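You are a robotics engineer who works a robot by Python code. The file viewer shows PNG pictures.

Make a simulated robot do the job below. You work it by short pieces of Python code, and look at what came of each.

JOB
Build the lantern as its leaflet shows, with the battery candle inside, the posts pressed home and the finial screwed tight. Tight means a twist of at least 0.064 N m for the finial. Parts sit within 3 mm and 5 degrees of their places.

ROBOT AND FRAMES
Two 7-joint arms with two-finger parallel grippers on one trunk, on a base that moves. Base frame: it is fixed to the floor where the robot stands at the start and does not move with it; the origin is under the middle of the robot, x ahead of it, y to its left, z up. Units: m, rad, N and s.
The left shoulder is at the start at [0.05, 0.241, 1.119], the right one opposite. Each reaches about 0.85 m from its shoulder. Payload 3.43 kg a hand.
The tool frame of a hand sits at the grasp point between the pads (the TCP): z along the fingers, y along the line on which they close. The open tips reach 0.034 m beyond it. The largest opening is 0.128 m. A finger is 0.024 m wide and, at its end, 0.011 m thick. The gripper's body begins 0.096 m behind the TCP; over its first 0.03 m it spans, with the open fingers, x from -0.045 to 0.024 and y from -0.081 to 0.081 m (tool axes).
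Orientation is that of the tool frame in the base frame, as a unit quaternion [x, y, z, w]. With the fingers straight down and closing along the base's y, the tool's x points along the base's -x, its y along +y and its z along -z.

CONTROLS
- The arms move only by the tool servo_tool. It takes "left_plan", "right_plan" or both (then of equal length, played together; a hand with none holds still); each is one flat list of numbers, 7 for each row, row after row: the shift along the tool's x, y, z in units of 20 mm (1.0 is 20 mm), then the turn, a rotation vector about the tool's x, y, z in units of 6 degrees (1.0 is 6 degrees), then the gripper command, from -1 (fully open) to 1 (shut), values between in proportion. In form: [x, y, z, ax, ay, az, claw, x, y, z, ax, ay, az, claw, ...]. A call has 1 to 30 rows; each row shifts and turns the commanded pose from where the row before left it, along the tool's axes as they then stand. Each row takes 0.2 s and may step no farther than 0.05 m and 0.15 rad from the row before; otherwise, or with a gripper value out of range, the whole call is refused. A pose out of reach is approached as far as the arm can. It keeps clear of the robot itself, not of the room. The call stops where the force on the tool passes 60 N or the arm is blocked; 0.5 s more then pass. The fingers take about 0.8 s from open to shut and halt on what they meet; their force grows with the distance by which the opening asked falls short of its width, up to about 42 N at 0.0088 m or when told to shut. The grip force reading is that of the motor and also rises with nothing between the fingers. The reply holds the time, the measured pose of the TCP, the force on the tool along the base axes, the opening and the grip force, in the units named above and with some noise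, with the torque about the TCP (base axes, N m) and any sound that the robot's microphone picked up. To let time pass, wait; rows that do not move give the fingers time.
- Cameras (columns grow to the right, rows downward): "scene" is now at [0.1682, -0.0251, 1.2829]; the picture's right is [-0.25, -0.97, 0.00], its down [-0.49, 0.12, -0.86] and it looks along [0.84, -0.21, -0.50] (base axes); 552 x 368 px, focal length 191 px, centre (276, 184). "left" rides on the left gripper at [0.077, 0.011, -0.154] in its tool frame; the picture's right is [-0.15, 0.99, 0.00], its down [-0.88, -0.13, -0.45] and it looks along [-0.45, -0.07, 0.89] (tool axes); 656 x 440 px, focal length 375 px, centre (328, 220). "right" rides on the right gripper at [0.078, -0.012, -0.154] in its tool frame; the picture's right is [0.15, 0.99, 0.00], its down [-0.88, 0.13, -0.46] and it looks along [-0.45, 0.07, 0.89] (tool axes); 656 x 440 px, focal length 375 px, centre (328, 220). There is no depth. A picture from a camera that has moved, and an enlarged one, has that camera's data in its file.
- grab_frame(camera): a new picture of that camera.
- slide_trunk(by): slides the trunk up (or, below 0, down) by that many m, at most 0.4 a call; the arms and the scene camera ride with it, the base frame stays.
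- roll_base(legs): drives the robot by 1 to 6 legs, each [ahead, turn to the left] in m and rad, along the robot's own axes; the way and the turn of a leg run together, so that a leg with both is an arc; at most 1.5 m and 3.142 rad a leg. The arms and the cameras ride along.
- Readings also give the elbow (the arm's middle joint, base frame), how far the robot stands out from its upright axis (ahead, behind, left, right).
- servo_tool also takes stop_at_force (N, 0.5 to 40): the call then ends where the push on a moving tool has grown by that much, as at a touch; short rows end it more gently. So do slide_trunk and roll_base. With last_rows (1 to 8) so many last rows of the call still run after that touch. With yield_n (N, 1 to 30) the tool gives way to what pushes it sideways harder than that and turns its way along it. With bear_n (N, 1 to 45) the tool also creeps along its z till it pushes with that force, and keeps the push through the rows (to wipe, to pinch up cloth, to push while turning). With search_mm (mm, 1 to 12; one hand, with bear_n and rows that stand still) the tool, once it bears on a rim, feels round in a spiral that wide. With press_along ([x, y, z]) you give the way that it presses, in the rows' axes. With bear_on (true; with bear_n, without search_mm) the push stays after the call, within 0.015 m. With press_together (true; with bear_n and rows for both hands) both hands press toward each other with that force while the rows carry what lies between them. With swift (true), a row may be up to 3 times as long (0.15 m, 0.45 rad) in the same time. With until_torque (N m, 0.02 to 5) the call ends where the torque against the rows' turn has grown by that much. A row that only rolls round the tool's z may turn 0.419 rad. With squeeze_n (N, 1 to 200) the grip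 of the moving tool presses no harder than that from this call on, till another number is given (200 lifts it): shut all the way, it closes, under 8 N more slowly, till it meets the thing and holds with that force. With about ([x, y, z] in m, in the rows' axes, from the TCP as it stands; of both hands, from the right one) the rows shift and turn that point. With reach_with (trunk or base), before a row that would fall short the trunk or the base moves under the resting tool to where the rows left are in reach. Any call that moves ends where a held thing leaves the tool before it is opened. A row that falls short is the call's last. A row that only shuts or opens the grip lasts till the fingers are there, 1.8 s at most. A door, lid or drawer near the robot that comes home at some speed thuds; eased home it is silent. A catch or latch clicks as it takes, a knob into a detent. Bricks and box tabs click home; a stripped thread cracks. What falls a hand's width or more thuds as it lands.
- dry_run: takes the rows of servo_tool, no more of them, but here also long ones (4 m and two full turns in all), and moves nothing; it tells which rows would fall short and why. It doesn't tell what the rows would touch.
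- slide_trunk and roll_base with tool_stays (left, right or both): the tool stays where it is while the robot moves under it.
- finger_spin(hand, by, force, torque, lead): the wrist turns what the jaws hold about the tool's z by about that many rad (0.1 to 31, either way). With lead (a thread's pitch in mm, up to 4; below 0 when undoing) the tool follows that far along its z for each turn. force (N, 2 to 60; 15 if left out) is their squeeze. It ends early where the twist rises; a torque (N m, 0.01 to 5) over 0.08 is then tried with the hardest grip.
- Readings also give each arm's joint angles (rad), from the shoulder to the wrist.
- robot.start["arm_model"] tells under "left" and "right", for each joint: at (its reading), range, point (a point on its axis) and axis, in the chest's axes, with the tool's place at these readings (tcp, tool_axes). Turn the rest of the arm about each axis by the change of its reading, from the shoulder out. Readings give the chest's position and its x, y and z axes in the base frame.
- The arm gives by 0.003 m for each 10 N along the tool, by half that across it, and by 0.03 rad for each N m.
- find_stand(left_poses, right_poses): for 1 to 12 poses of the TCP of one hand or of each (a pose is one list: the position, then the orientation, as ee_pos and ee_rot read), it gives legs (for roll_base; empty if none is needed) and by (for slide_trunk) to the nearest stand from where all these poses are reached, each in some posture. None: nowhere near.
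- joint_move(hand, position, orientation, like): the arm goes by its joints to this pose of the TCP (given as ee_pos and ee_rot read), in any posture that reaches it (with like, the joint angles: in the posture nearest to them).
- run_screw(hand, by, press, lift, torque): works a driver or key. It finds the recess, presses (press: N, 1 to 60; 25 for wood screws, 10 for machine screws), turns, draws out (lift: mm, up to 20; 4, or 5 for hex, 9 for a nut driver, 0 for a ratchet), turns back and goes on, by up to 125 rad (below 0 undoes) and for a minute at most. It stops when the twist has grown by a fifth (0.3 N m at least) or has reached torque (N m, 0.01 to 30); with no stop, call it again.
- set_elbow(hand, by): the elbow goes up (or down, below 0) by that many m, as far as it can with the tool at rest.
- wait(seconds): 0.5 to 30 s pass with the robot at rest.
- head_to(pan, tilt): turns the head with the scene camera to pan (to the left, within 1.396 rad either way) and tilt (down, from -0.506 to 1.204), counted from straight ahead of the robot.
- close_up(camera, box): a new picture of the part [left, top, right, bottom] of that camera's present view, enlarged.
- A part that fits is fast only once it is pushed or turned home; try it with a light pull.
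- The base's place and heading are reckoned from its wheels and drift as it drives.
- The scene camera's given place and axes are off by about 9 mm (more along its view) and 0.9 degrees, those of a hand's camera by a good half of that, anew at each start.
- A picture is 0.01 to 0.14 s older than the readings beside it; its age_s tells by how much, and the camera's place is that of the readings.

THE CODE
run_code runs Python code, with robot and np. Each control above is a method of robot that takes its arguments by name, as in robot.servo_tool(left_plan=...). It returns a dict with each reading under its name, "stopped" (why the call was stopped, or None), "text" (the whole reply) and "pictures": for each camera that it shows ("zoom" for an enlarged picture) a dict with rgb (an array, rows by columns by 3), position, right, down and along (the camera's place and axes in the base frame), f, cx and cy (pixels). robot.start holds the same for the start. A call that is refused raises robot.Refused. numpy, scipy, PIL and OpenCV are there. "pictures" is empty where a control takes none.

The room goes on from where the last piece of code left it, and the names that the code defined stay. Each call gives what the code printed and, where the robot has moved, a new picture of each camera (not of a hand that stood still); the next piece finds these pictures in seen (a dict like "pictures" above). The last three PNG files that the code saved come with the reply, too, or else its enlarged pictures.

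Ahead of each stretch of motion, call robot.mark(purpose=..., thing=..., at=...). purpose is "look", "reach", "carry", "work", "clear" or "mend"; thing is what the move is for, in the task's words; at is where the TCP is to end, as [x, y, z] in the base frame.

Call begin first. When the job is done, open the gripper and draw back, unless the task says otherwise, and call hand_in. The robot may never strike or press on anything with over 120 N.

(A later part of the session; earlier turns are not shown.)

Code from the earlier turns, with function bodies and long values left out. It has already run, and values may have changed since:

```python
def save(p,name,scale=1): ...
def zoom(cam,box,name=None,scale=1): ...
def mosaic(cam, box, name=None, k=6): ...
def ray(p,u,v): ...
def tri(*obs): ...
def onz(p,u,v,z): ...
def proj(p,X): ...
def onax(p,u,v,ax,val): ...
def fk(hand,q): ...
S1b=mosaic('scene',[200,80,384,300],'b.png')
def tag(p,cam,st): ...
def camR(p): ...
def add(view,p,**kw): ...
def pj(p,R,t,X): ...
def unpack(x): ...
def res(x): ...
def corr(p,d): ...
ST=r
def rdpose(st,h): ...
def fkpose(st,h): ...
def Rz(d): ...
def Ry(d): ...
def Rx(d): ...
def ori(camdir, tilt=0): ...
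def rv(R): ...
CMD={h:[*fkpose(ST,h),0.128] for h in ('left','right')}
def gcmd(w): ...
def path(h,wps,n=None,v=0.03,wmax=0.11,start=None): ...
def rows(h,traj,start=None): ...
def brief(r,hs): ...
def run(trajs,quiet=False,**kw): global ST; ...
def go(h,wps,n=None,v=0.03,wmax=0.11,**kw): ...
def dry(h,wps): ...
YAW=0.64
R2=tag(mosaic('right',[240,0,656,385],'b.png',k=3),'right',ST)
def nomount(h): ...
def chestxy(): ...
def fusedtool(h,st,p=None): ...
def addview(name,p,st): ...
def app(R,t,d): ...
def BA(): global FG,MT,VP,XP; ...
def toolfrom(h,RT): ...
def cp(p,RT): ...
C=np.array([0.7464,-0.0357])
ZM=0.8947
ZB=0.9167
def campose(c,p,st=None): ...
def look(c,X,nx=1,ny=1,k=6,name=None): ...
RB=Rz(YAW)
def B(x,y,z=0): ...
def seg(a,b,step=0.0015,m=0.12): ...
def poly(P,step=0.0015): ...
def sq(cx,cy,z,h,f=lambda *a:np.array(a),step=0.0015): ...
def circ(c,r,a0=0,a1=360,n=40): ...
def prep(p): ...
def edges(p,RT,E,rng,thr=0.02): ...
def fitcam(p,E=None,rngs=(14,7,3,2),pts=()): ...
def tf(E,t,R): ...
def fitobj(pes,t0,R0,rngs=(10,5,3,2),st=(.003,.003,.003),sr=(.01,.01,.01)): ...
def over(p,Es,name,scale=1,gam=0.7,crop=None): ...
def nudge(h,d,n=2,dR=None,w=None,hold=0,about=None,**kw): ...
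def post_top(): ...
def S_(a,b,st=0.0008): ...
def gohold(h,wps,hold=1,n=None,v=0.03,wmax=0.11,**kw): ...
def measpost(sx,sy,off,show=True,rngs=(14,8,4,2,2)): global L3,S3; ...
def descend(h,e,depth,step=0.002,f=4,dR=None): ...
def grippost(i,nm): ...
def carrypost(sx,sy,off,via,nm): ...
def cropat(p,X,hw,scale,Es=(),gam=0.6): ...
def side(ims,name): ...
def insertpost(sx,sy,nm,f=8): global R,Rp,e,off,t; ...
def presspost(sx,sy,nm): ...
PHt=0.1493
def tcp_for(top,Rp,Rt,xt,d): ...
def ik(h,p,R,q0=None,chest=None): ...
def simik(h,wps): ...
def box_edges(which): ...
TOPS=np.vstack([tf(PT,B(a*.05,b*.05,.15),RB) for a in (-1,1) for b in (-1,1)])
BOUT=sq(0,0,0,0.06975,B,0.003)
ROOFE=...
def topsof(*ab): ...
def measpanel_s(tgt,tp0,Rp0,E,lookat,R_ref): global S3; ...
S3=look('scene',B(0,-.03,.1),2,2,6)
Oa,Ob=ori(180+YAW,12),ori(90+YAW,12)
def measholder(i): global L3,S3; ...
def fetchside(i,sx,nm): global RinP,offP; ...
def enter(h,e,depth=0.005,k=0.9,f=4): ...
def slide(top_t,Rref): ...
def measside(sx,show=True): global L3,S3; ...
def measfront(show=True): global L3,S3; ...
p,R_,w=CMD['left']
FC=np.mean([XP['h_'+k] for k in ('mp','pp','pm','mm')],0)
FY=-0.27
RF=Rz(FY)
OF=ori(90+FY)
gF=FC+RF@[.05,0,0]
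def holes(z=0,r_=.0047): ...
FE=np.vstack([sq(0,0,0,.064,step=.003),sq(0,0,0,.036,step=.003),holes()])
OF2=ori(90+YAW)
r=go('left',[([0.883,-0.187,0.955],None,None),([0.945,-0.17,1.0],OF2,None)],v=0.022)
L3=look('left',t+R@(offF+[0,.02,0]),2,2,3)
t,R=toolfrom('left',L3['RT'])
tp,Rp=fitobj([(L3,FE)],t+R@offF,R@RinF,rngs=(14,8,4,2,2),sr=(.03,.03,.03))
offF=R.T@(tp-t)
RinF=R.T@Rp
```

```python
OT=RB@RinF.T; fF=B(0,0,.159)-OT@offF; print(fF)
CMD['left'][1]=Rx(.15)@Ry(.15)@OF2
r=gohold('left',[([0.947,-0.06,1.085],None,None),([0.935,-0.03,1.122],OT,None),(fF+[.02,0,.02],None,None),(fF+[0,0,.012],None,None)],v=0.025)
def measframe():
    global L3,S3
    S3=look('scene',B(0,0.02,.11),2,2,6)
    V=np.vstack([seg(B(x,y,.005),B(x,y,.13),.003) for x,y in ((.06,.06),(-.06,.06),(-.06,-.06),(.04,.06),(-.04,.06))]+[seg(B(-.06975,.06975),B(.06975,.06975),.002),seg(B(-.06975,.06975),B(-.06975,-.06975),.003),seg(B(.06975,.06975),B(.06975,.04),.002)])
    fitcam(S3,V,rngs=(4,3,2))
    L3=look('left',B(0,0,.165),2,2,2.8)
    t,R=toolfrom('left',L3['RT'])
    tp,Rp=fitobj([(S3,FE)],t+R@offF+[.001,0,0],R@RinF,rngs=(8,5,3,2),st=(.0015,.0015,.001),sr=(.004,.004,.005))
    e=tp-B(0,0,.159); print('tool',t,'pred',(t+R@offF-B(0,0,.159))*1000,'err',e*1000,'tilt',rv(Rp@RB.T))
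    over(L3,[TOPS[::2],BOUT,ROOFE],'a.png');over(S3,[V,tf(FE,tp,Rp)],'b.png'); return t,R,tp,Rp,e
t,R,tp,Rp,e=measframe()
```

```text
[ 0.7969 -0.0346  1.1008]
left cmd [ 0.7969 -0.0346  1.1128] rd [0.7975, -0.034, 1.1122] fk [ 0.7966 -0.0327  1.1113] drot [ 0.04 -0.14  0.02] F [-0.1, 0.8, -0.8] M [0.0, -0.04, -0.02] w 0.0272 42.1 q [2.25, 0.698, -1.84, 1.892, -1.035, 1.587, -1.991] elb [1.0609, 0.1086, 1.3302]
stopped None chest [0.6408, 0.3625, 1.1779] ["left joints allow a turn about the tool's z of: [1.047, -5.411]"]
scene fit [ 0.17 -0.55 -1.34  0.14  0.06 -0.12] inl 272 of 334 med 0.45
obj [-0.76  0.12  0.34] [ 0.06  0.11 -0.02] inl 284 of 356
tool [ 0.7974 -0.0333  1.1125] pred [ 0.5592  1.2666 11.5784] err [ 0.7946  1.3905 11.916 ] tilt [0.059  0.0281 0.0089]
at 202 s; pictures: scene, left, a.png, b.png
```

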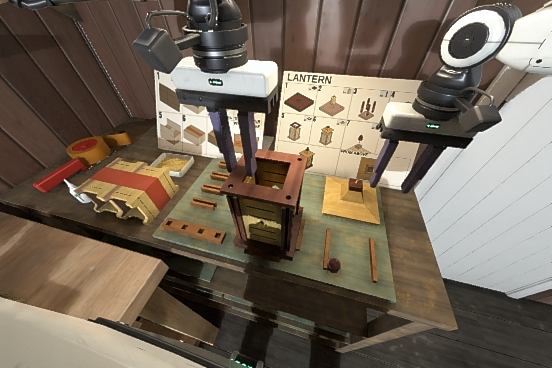

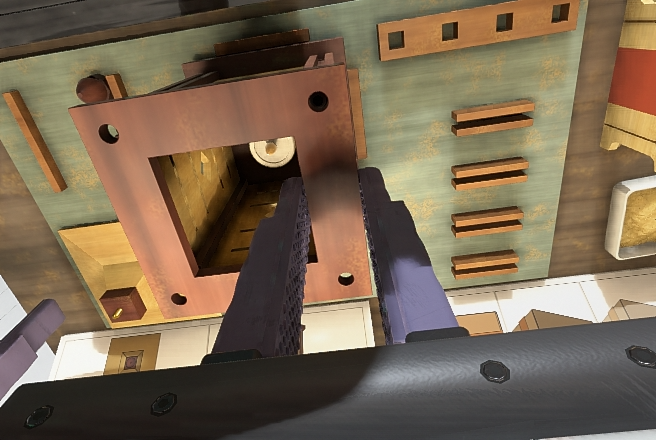

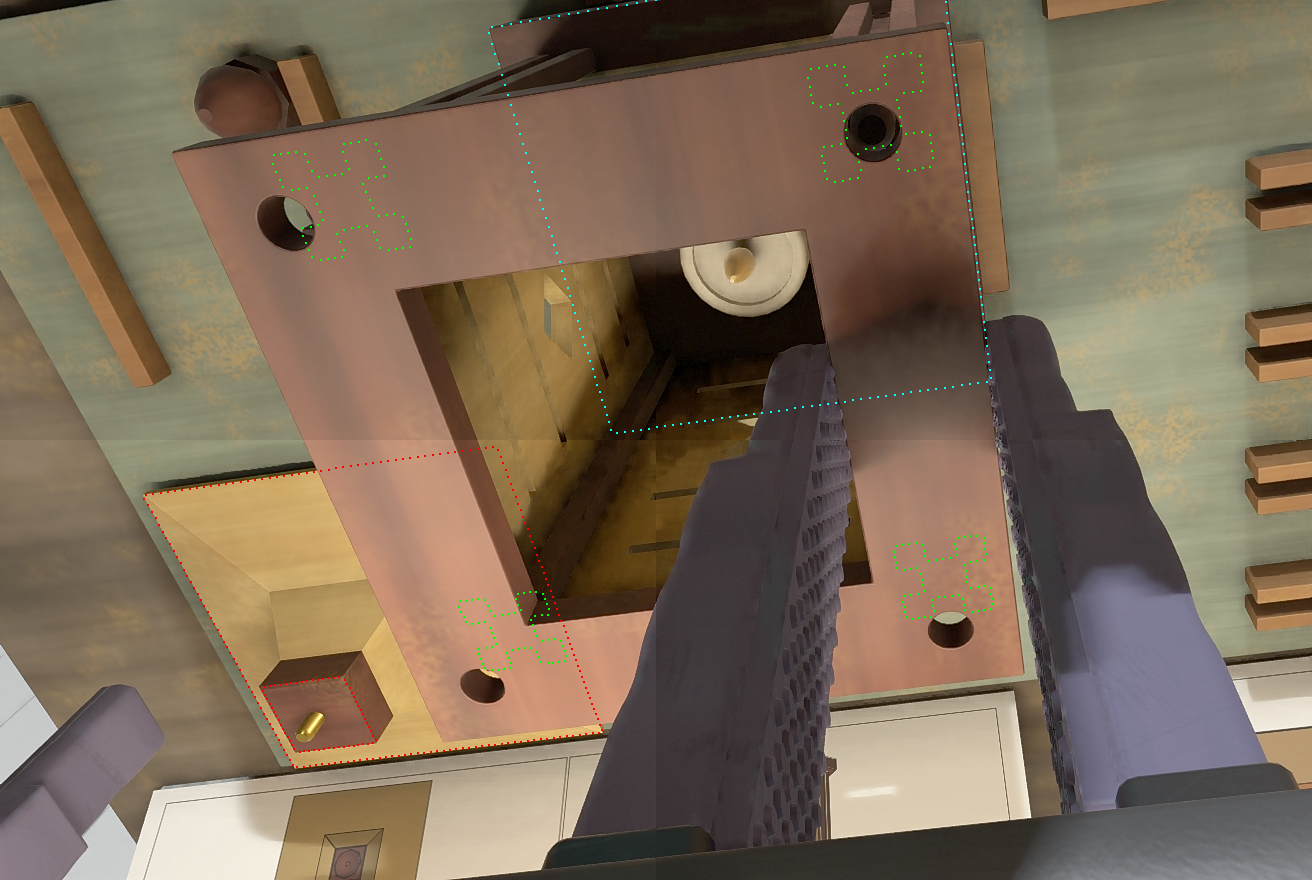

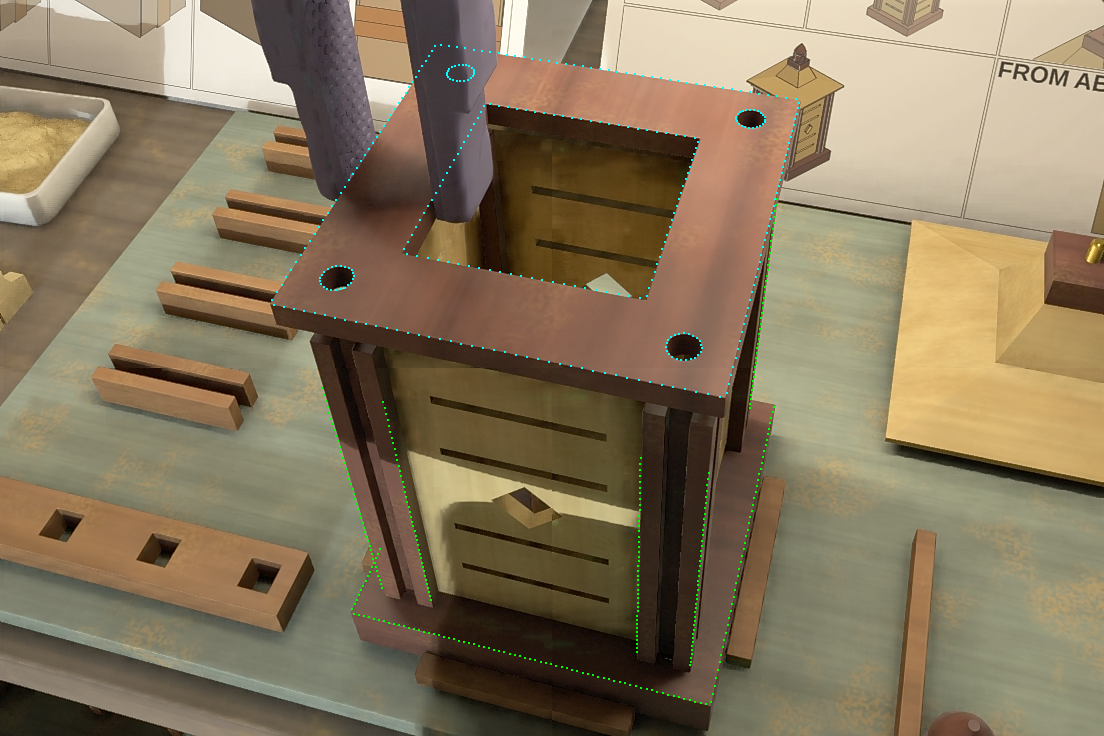

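```python
r=enter('left',e,depth=0.003,k=0.85,f=6)
t,R,tp,Rp,e=measframe()
```

```text
left cmd [ 0.7954 -0.0354  1.1055] rd [0.7946, -0.0375, 1.1072] fk [ 0.7954 -0.0354  1.1055] drot [0. 0. 0.] F [-1.1, 2.6, 1.2] M [0.04, -0.05, -0.01] w 0.0272 41.6 q [2.232, 0.693, -1.841, 1.887, -1.047, 1.58, -1.993] elb [1.0616, 0.1014, 1.3302]
stopped stopped in row 8 (left hand): the force on the tool changed by as much as was asked; the commanded pose now lies on the row's line, as far along as the tool got chest [0.6408, 0.3629, 1.1778] ["left joints allow a turn about the tool's z of: [1.047, -5.411]", "stopped in row 8 (left hand): the force on the tool changed by as much as was asked; the commanded pose now lies on the row's line, as far along as the tool got"]
scene fit [ 0.04 -0.56 -1.16  0.1   0.25  0.1 ] inl 275 of 334 med 0.48
obj [-0.29  0.68  0.6 ] [0.01 0.13 0.03] inl 275 of 356
tool [ 0.7954 -0.0366  1.1069] pred [-1.425  -1.8657  6.0163] err [-0.7179 -1.1859  6.6163] tilt [0.185  0.037  0.0353]
at 204 s; pictures: scene, left, a.png, b.png
```

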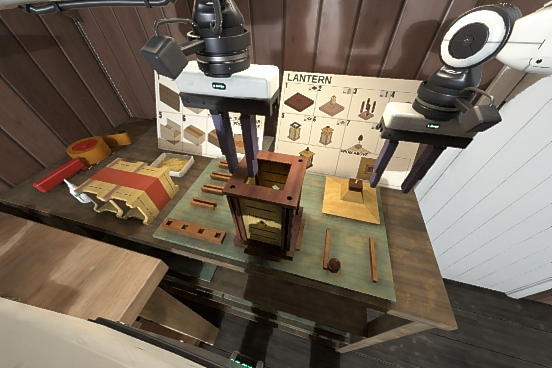

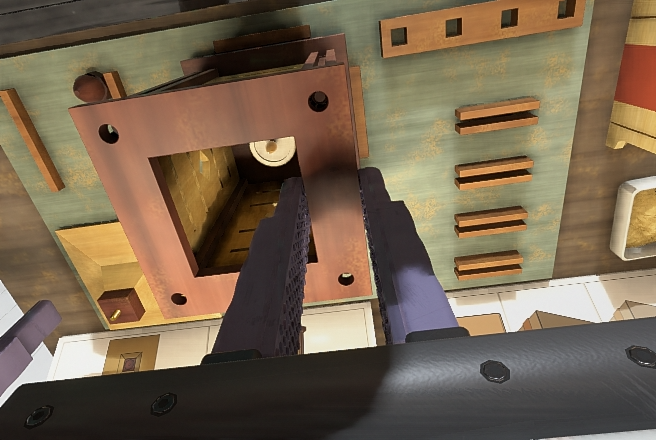

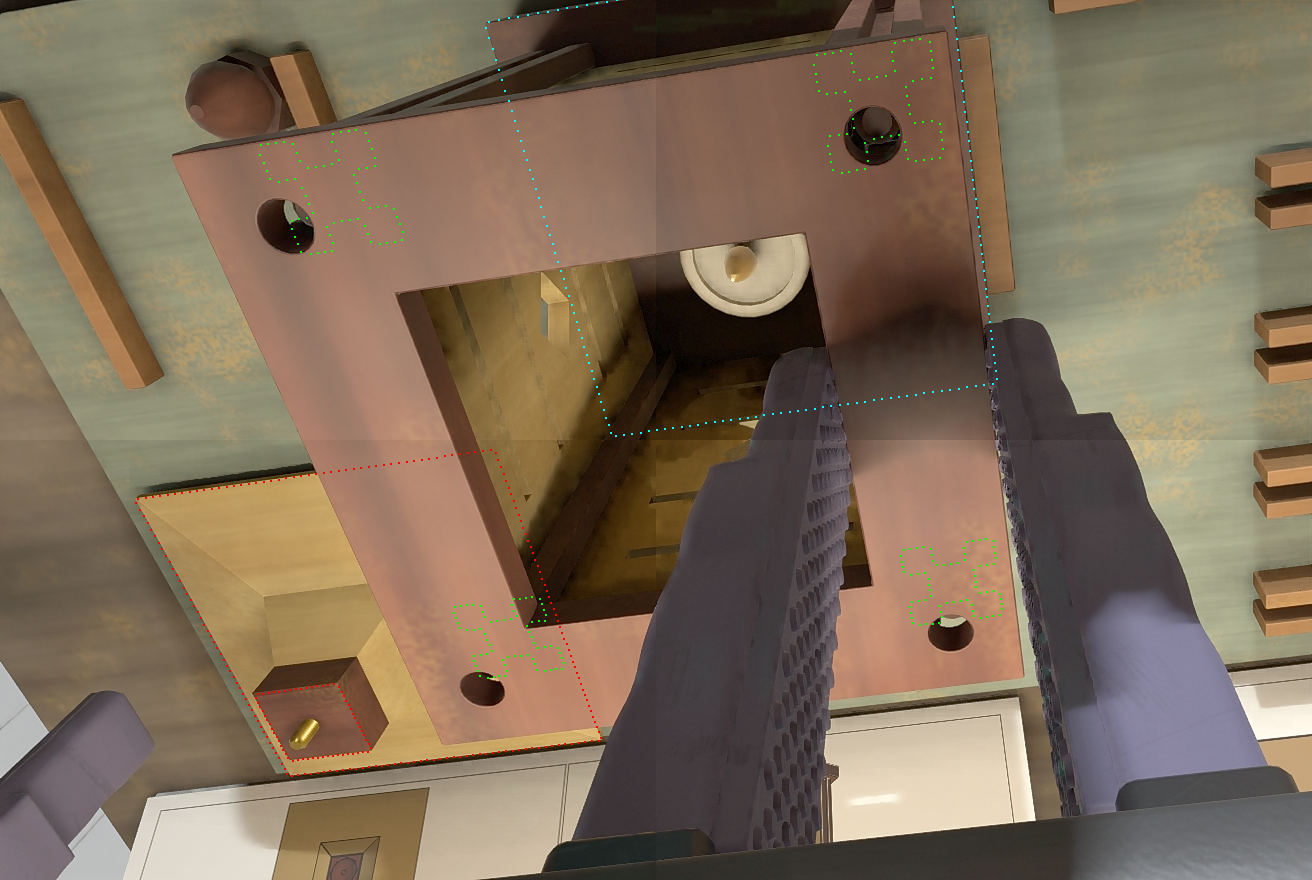

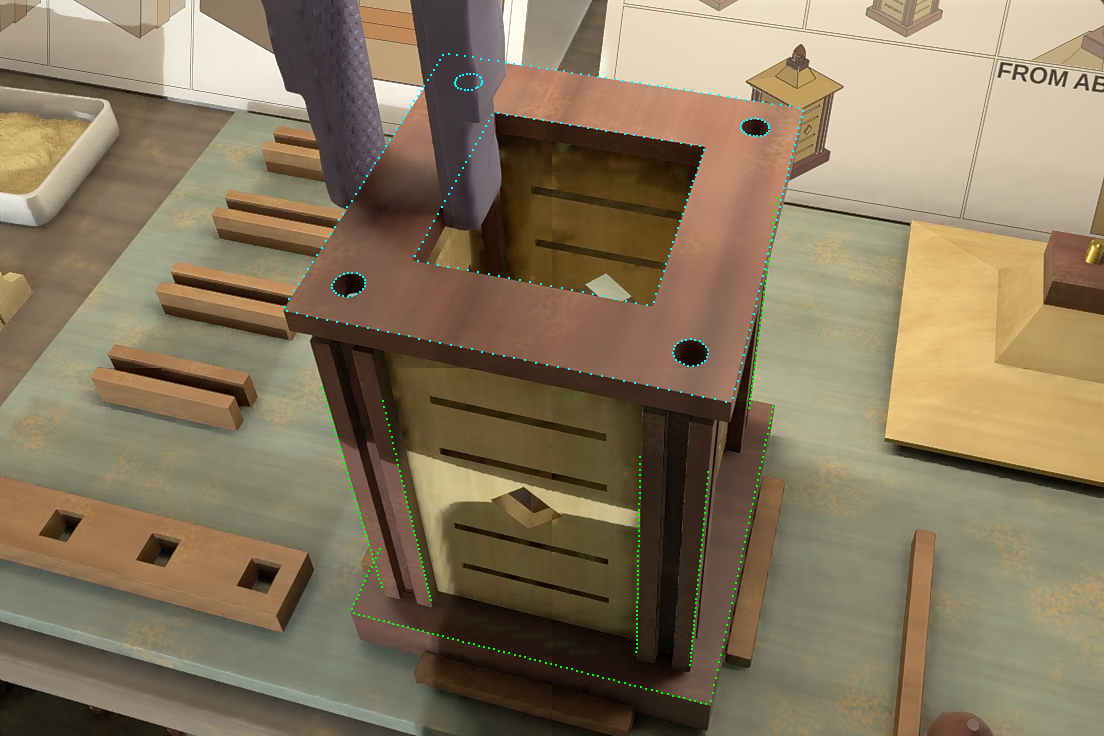

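```python
r=enter('left',e,depth=0.003,k=0.75,f=8)
t,R,tp,Rp,e=measframe()
```

```text
left cmd [ 0.7957 -0.0352  1.0994] rd [0.7955, -0.0354, 1.1012] fk [ 0.7957 -0.0352  1.0994] drot [0. 0. 0.] F [0.4, 0.4, 1.1] M [-0.03, -0.07, 0.0] w 0.0272 42.4 q [2.222, 0.698, -1.843, 1.902, -1.061, 1.569, -1.984] elb [1.0622, 0.1035, 1.325]
stopped stopped in row 8 (left hand): the force on the tool changed by as much as was asked; the commanded pose now lies on the row's line, as far along as the tool got chest [0.6409, 0.3626, 1.1778] ["left joints allow a turn about the tool's z of: [1.047, -5.411]", "stopped in row 8 (left hand): the force on the tool changed by as much as was asked; the commanded pose now lies on the row's line, as far along as the tool got"]
scene fit [-0.06  0.19 -0.86 -0.3   0.31  0.88] inl 262 of 334 med 0.53
obj [-0.21  0.17 -0.35] [ 0.05  0.11 -0.05] inl 279 of 356
tool [ 0.7957 -0.0357  1.101 ] pred [-1.0991 -1.0892  0.0391] err [-0.3056 -0.9205 -0.3124] tilt [ 0.0995 -0.0549 -0.0115]
at 206 s; pictures: scene, left, a.png, b.png
```

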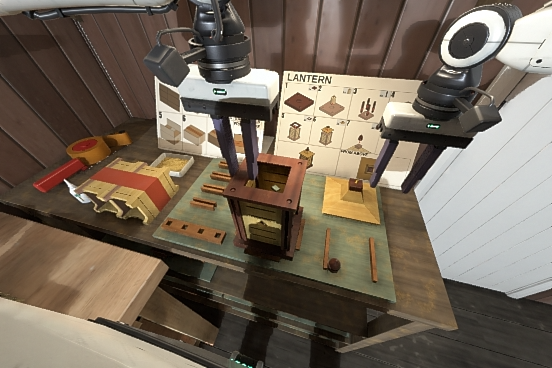

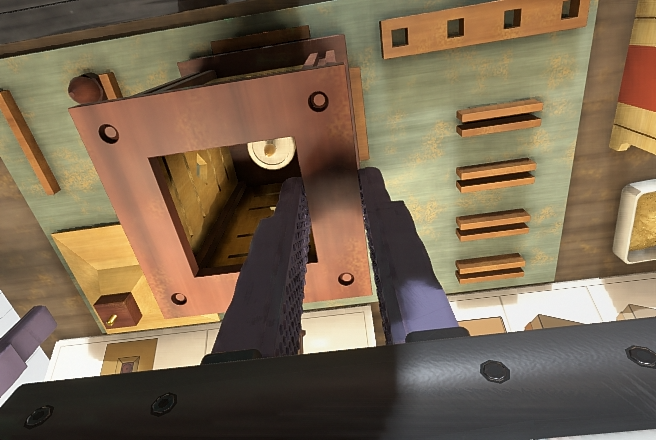

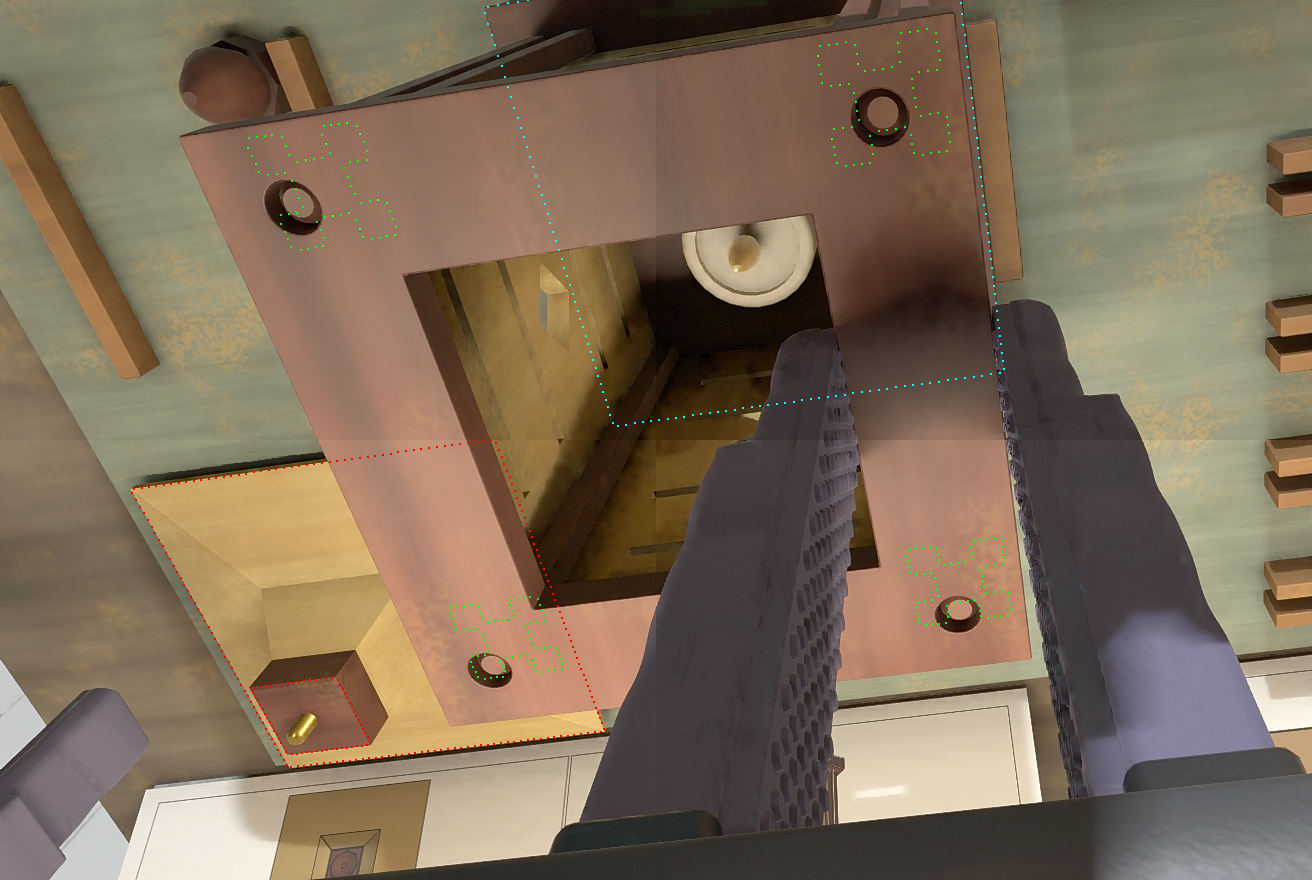

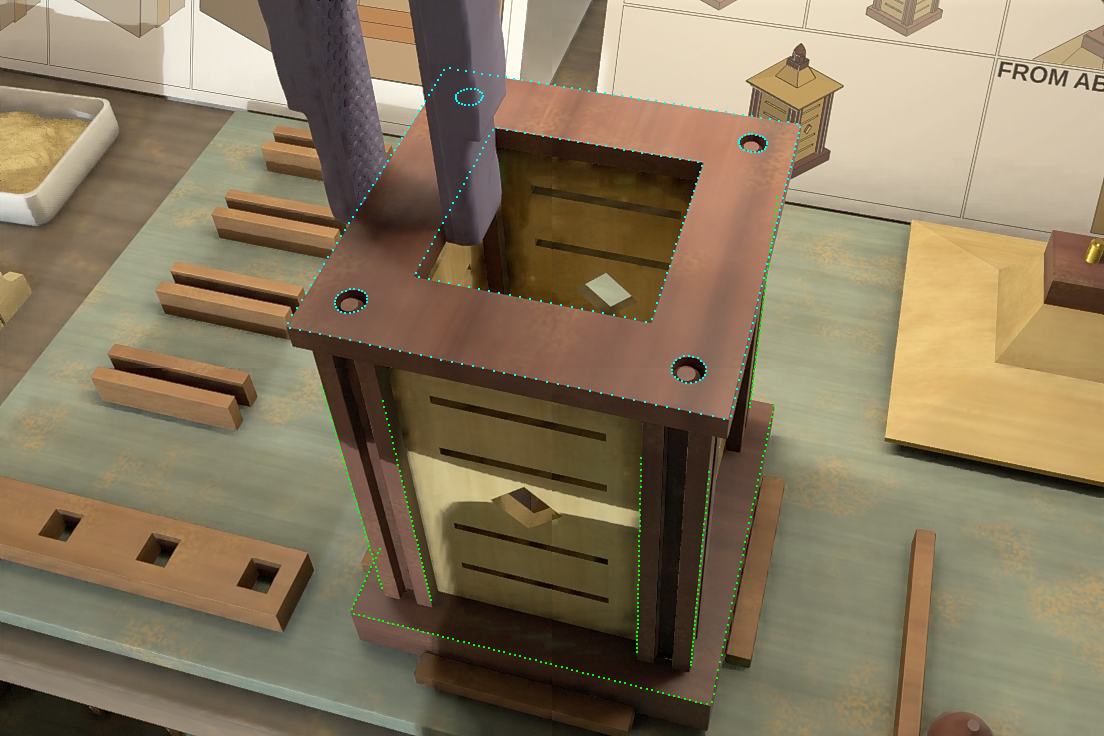

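```python
robot.mark(purpose='work',thing='top frame',at=list(t))
CMD['left'][0]=t+[.001,0,0]; p,R_,w=CMD['left']
r=run({'left':[(p+[0,0,-z],R_,w) for z in (.003,.006,.008)]},stop_at_force=22)
r=run({'left':[(p+[0,0,-z],R_,w) for z in (.003,0)]})
t,R,tp,Rp,e=measframe()
```

```text
left cmd [ 0.7967 -0.0357  1.093 ] rd [0.7955, -0.0353, 1.1012] fk [ 0.7953 -0.0359  1.1019] drot [ 0.08 -0.24 -0.08] F [2.4, 0.5, 12.9] M [0.17, -0.19, 0.0] w 0.0272 42.6 q [2.218, 0.696, -1.841, 1.901, -1.063, 1.569, -1.984] elb [1.0602, 0.1056, 1.3254]
stopped None chest [0.6411, 0.3622, 1.1808] ["left joints allow a turn about the tool's z of: [1.047, -5.411]"]
left cmd [ 0.7967 -0.0357  1.101 ] rd [0.7956, -0.0353, 1.1017] fk [ 0.7962 -0.0362  1.1003] drot [ 0.22 -0.21 -0.01] F [-1.2, 0.5, -0.8] M [-0.01, -0.04, -0.02] w 0.0272 42.2 q [2.218, 0.698, -1.838, 1.901, -1.061, 1.573, -1.983] elb [1.0637, 0.1046, 1.3254]
stopped None chest [0.6415, 0.3612, 1.1787] ["left joints allow a turn about the tool's z of: [1.047, -5.411]"]
scene fit [ 0.04 -0.34 -1.23  0.07  0.24  0.06] inl 269 of 334 med 0.48
obj [-0.47  0.53  0.12] [0.06 0.1  0.01] inl 278 of 356
tool [ 0.7957 -0.0355  1.1016] pred [-1.0995 -0.8925  0.7105] err [-0.5668 -0.3592  0.8329] tilt [ 0.1373 -0.0305  0.0318]
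at 208 s; pictures: scene, a.png, b.png
```

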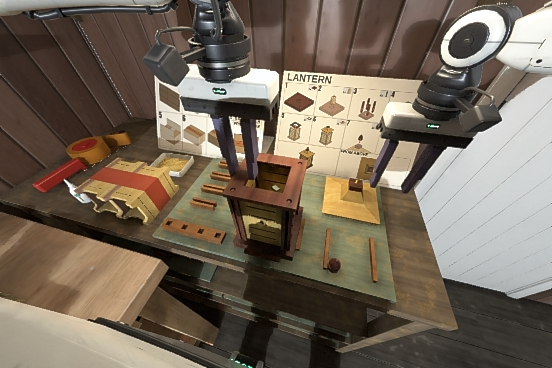

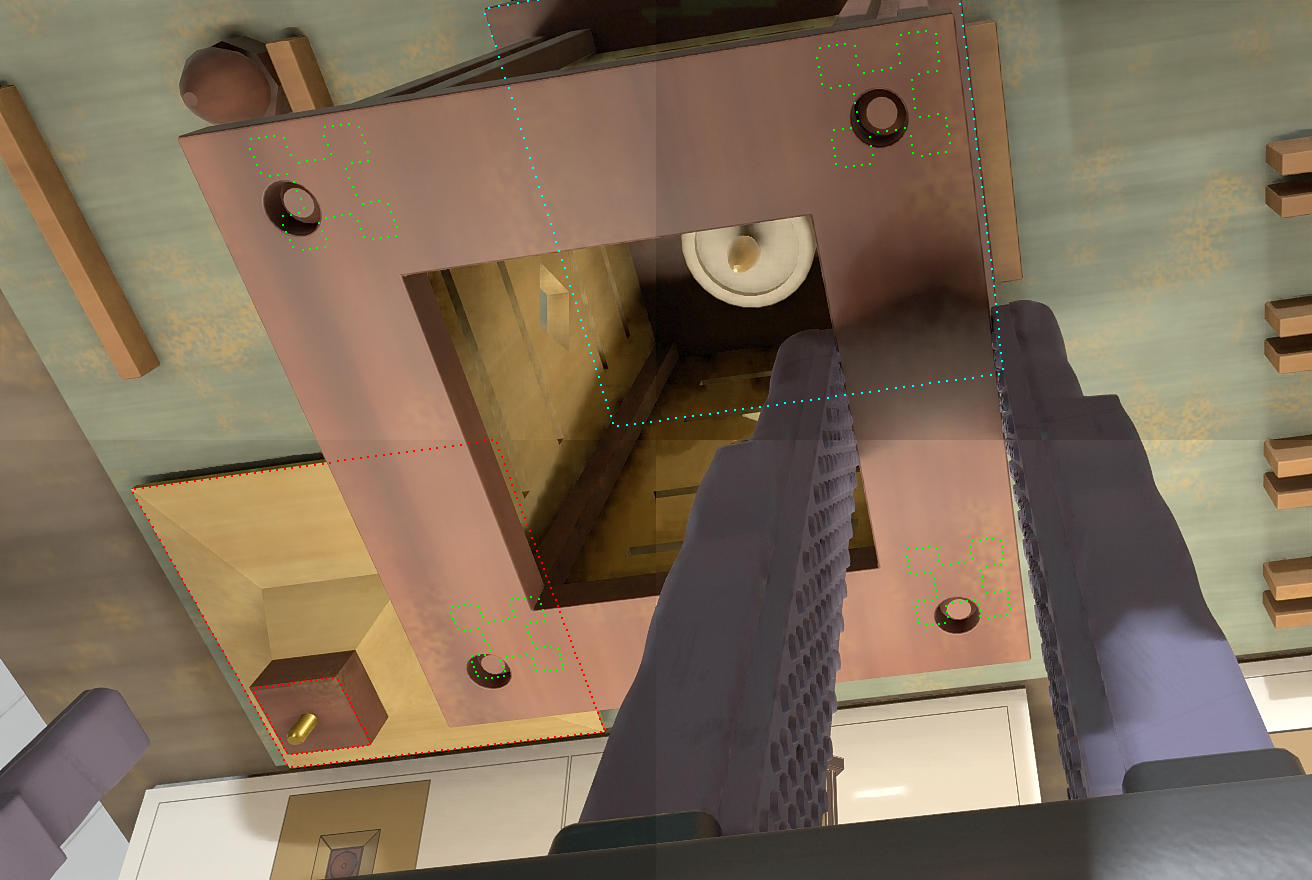

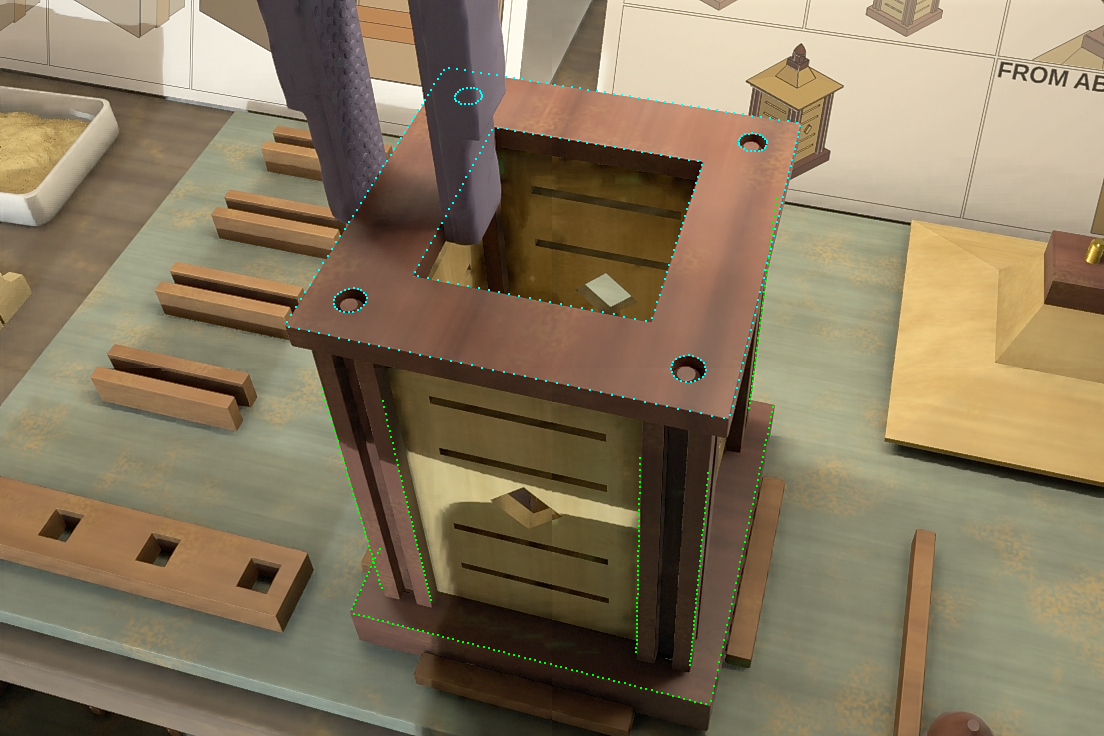

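```python
p,R_,w=CMD['left']
OP=ori(180+YAW,-85); pk=np.array([0.94,-0.03,1.11])
RC=np.mean([XP['k_'+k] for k in ('mp','pp','pm','mm')],0); RC2=np.mean([XP['r_'+k] for k in ('mp','pp','pm','mm')],0); print(RC,RC2)
d=(XP['r_pp']-XP['r_mp']+XP['r_pm']-XP['r_mm']); d2=(XP['r_pp']-XP['r_pm']+XP['r_mp']-XP['r_mm']); print(np.degrees(np.arctan2(d[1],d[0])),np.degrees(np.arctan2(-d2[0],d2[1])),np.linalg.norm(d)/2,np.linalg.norm(d2)/2)
print(tri((cp(R2,VP['R2']),217,891),(cp(S1b,VP['S1']),699,673)),tri((cp(R2,VP['R2']),180,773),(cp(S1b,VP['S1']),724,736)))
gR=tcp_for(RC,RB,Ob,0,.010)
wl=[(p+[0.003,0.003,.02],None,None),([0.86,-0.03,1.125],ori(120,-15),None),([0.91,-0.03,1.118],ori(165,-50),None),(pk,OP,None)]
print(dry('left',wl))
print(dry('right',[(gR+[0,0,.03],Ob,.05),(gR,None,None),(gR+[0,0,.05],None,None),([.57,-.03,1.08],None,None),([.59,-.025,1.19],None,None),([.746,-.029,1.18],None,None)]))
```

```text
[ 0.5565 -0.1838  0.9627] [ 0.5564 -0.1836  0.9046]
0.5742059015758111 0.6565276567097026 0.144546158183302 0.1439193525311115
(array([ 0.5402, -0.167 ,  0.9496]), array([0.0001, 0.0001])) (array([ 0.5265, -0.1528,  0.9223]), array([0.0005, 0.0005]))
every row is in reach
right hand would fall short: row 6 (row 6: the arm would meet the other arm; short by 0.054 m and 0.0 rad; no clear posture reaches the last pose from here; it does with the base 0.1 m ahead and 0.0 to the left; it does with the tool turned by [-0.262, 0.0, 0.0] rad about the base axes; with reach_with the robot looks for a place from which the rows are in reach)
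at 208 s; pictures: scene
```

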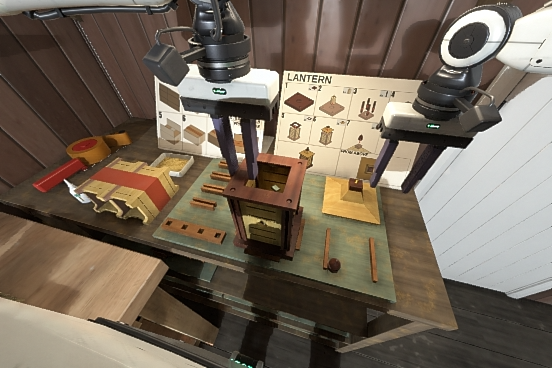

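```python
robot.mark(purpose='clear',thing='top frame',at=list(pk))
run({'left':[(p,R_,0.042)]},quiet=True)
gR=tcp_for(RC,RB,Ob,0,.009)
wl=[(p+[0.002,0.002,.02],None,None),([0.86,0.0,1.119],ori(130,-8),None),([0.91,-0.015,1.113],ori(170,-50),None),(pk,OP,None)]
tl=path('left',wl,wmax=0.125); n=len(tl)
CMD['right'][:2]=fusedtool('right',ST)
tr=[tuple(CMD['right'])]*(n-10)+path('right',[(gR+[0,0,.03],Ob,.05)],n=10)
robot.mark(purpose='reach',thing='roof',at=list(gR))
r=run({'left':tl+[tl[-1]],'right':tr+[tr[-1]]})
RE=np.vstack([sq(0,0,0,.016,step=.0015),sq(0,0,-.0581,.072,step=.003)])
RC=(RC+[*RC2[:2],RC[2]])/2
R3=look('right',RC+[0,0.01,-.03],2,2,2.5); fitcam(R3,tf(RE,RC,RB),rngs=(10,5,3,2))
t,R=toolfrom('right',R3['RT']); print(t,t-gR,rv(R@Ob.T))
_=over(R3,[tf(RE,RC,RB)],'a.png',.8)
print(dry('right',[(gR,None,None),(gR+[0,0,.05],None,None),([.57,-.03,1.08],None,None),([.59,-.025,1.19],None,None),([.746,-.029,1.18],None,None)]))
```

```text
left cmd [ 0.94 -0.03  1.11] rd [0.9391, -0.0303, 1.1105] fk [ 0.939  -0.0309  1.1097] drot [0.06 0.26 0.07] F [-0.6, 0.3, 0.5] M [0.01, -0.02, -0.01] w 0.042 0.1 q [1.894, 1.517, -2.066, 1.628, -0.052, 1.426, -1.733] elb [1.1907, 0.2691, 1.1788]
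right cmd [ 0.5565 -0.1767  1.0169] rd [0.5573, -0.1774, 1.0173] fk [ 0.5577 -0.1782  1.0166] drot [-0.09 -0.12  0.06] F [0.1, 0.3, -0.6] M [0.0, 0.0, -0.01] w 0.0518 0.1 q [1.969, 0.34, -1.918, 1.491, 1.78, -1.3, 1.066] elb [0.3076, 0.04, 1.2885]
stopped None chest [0.6415, 0.3613, 1.1789] ["left joints allow a turn about the tool's z of: [1.222, -4.712]", "right joints allow a turn about the tool's z of: [1.92, -4.014]"]
right fit [1.44 0.32 0.16 0.23 0.15 2.29] inl 233 of 272 med 0.02
[ 0.5577 -0.1784  1.0152] [ 0.0012 -0.0017  0.0282] [ 0.012  -0.0798  0.0528]
every row is in reach
at 214 s; pictures: scene, right, left, a.png
```

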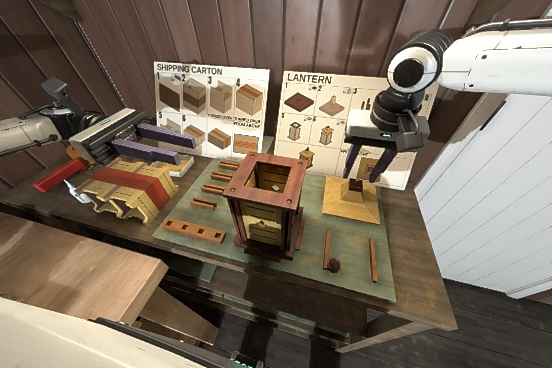

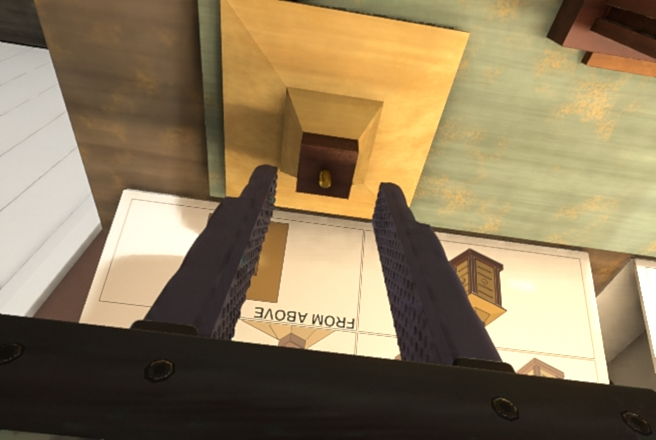

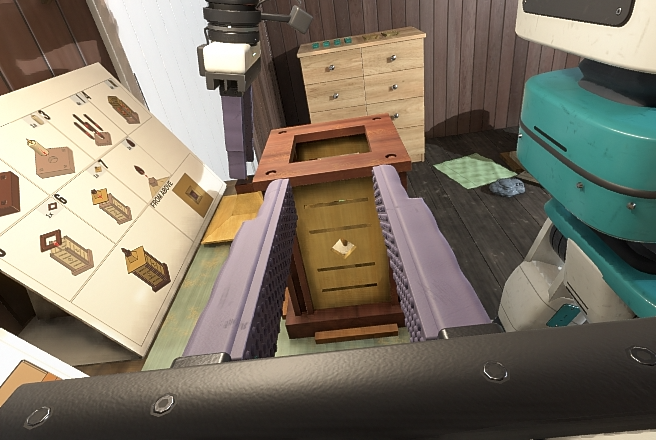

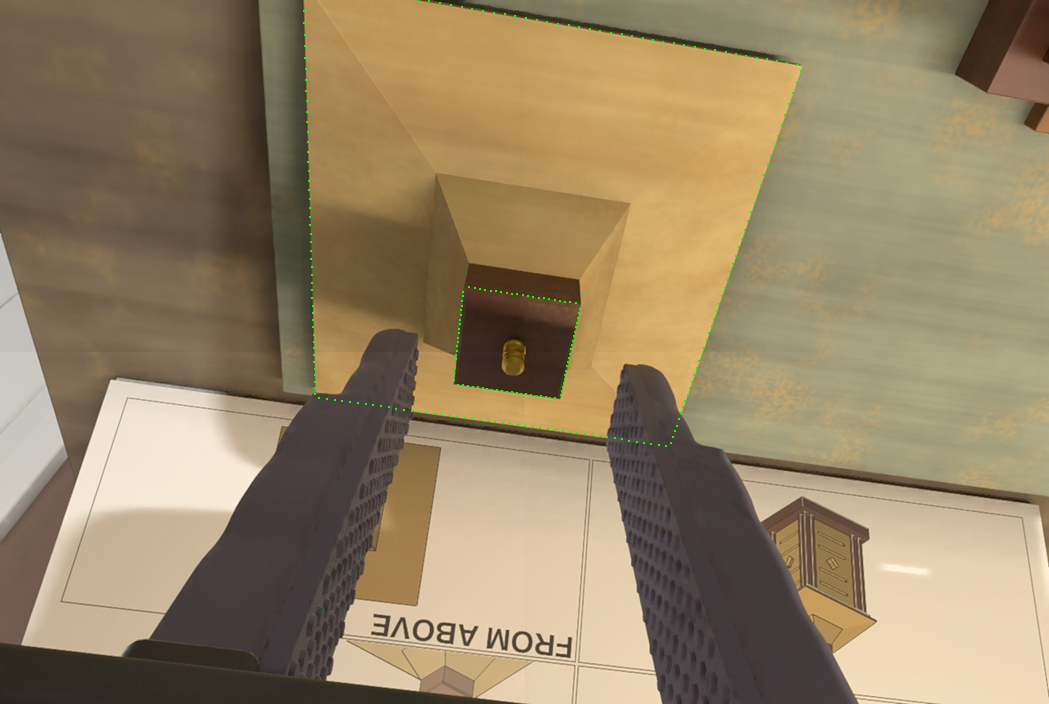

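```python
FT=tf(FE,B(0,0,.159),RB)
L4=look('left',B(0,0,.17),2,2,6); fitcam(L4,FT,rngs=(14,8,4,2,2)); LRT=L4['RT']
S4=look('scene',B(0,0.02,.14),2,2,6); fitcam(S4,FT,rngs=(6,4,2,2))
CMD['right'][0]=(CMD['right'][0]+t)/2
r=gohold('right',[(gR+[0,0,.001],Ob,0.046)],v=0.015,stop_at_force=5)
r=go('right',[(None,None,0.0)],n=1,squeeze_n=200)
assert 0.027<r['right_gripper_width']<0.034
t,R=fusedtool('right',ST); offR=R.T@(RC-t+[0,0,.0015]); offR[1]=0; RinR=R.T@RB
ZR=ZB+.159+.0601; fR=np.array([*C,ZR])-Ob@offR
robot.mark(purpose='carry',thing='roof',at=list(fR))
p=CMD['right'][0]
r=gohold('right',[(p+[0,.008,.04],None,None),([.565,-.045,1.085],None,None),([.59,-.025,fR[2]+.025],None,None),(fR+[-.025,0,.022],None,None),(fR+[0,0,.013],None,None)],v=0.025)
def measroof(show=True):
    global R3,S3,L3,offR,RinR
    t,R=fusedtool('right',ST)
    L3=look('left',B(0,0,.185),2,2,6); L3['RT']=LRT
    S3=look('scene',B(0,0.02,.14),2,2,6)
    V=np.vstack([seg(B(x,y,.005),B(x,y,.11),.003) for x,y in ((.06,.06),(-.06,.06),(-.06,-.06),(.04,.06),(-.04,.06))]+[seg(B(-.06975,.06975),B(.06975,.06975),.002),seg(B(-.06975,.06975),B(-.06975,-.06975),.003),seg(B(.06975,.06975),B(.06975,.04),.002),seg(B(-.064,.064,.159),B(.064,.064,.159),.002)])
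    fitcam(S3,V,rngs=(4,3,2))
    FL=FT[FT[:,0]>B(.045,0)[0]]; fitcam(L3,FL,rngs=(6,3,2))
    tp,Rp=fitobj([(S3,RE),(L3,RE)],t+R@offR+[0,0,-.0015],R@RinR,rngs=(14,8,5,3,2),st=(.0015,.0015,.0015),sr=(.006,.006,.006))
    e=tp+Rp@[0,0,-.0601]-B(0,0,.159); print('tool',t,'err',e*1000,'tilt',rv(Rp@RB.T))
    over(L3,[FL,tf(RE,tp,Rp)],'a.png');over(S3,[V,tf(RE,tp,Rp)],'b.png'); return t,R,tp,Rp,e
t,R,tp,Rp,e=measroof()
```

```text
left fit [-1.92 -4.79 -1.13  2.65  0.25  0.04] inl 327 of 356 med 0.48
scene fit [ 0.02 -0.33 -1.1  -0.57  0.58 -0.15] inl 338 of 356 med 0.4
right cmd [ 0.5565 -0.1767  0.9879] rd [0.5575, -0.1771, 0.9887] fk [ 0.5568 -0.1774  0.9887] drot [ 0.   -0.17 -0.08] F [1.5, -0.6, 0.5] M [0.01, -0.04, 0.01] w 0.0478 0.1 q [1.923, 0.344, -1.937, 1.511, 1.735, -1.258, 1.093] elb [0.3099, 0.0327, 1.2745]
stopped None chest [0.6415, 0.3613, 1.1789] ["right joints allow a turn about the tool's z of: [1.92, -4.014]"]
right cmd [ 0.5565 -0.1767  0.9879] rd [0.5577, -0.1769, 0.9887] fk [ 0.5567 -0.1776  0.9887] drot [-0.06 -0.01 -0.08] F [-1.3, 0.3, 0.4] M [-0.02, 0.02, -0.04] w 0.031 41.8 q [1.923, 0.342, -1.937, 1.51, 1.733, -1.26, 1.094] elb [0.3091, 0.0335, 1.2744]
stopped None chest [0.6414, 0.3613, 1.1789] ['left_mean force: [0.02, 0.3, -0.27]', 'right_mean force: [-0.34, -0.18, 0.2]', "right joints allow a turn about the tool's z of: [1.92, -4.014]"]
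right cmd [ 0.7463 -0.0288  1.1733] rd [0.7469, -0.0284, 1.1751] fk [ 0.7473 -0.0292  1.1741] drot [-0.01 -0.09 -0.07] F [-1.0, 0.0, -2.8] M [0.02, 0.01, 0.0] w 0.031 41.9 q [2.304, -0.122, -1.656, 1.311, 2.112, -1.562, 1.386] elb [0.4522, 0.0866, 1.383]
stopped None chest [0.6416, 0.3612, 1.179] ["right joints allow a turn about the tool's z of: [1.92, -4.363]"]
scene fit [-0.23 -0.61 -0.5  -0.24  0.23  1.61] inl 263 of 363 med 0.42
left fit [-0.22  0.07 -0.09  0.1   0.24 -0.36] inl 86 of 100 med 0.05
obj [0.73 1.4  1.09] [ 0.08  0.49 -0.02] inl 350 of 544
tool [ 0.7468 -0.0283  1.1746] err [ 0.7727  2.0121 13.8697] tilt [ 0.0644  0.4098 -0.0082]
at 221 s; pictures: scene, right, a.png, b.png
```

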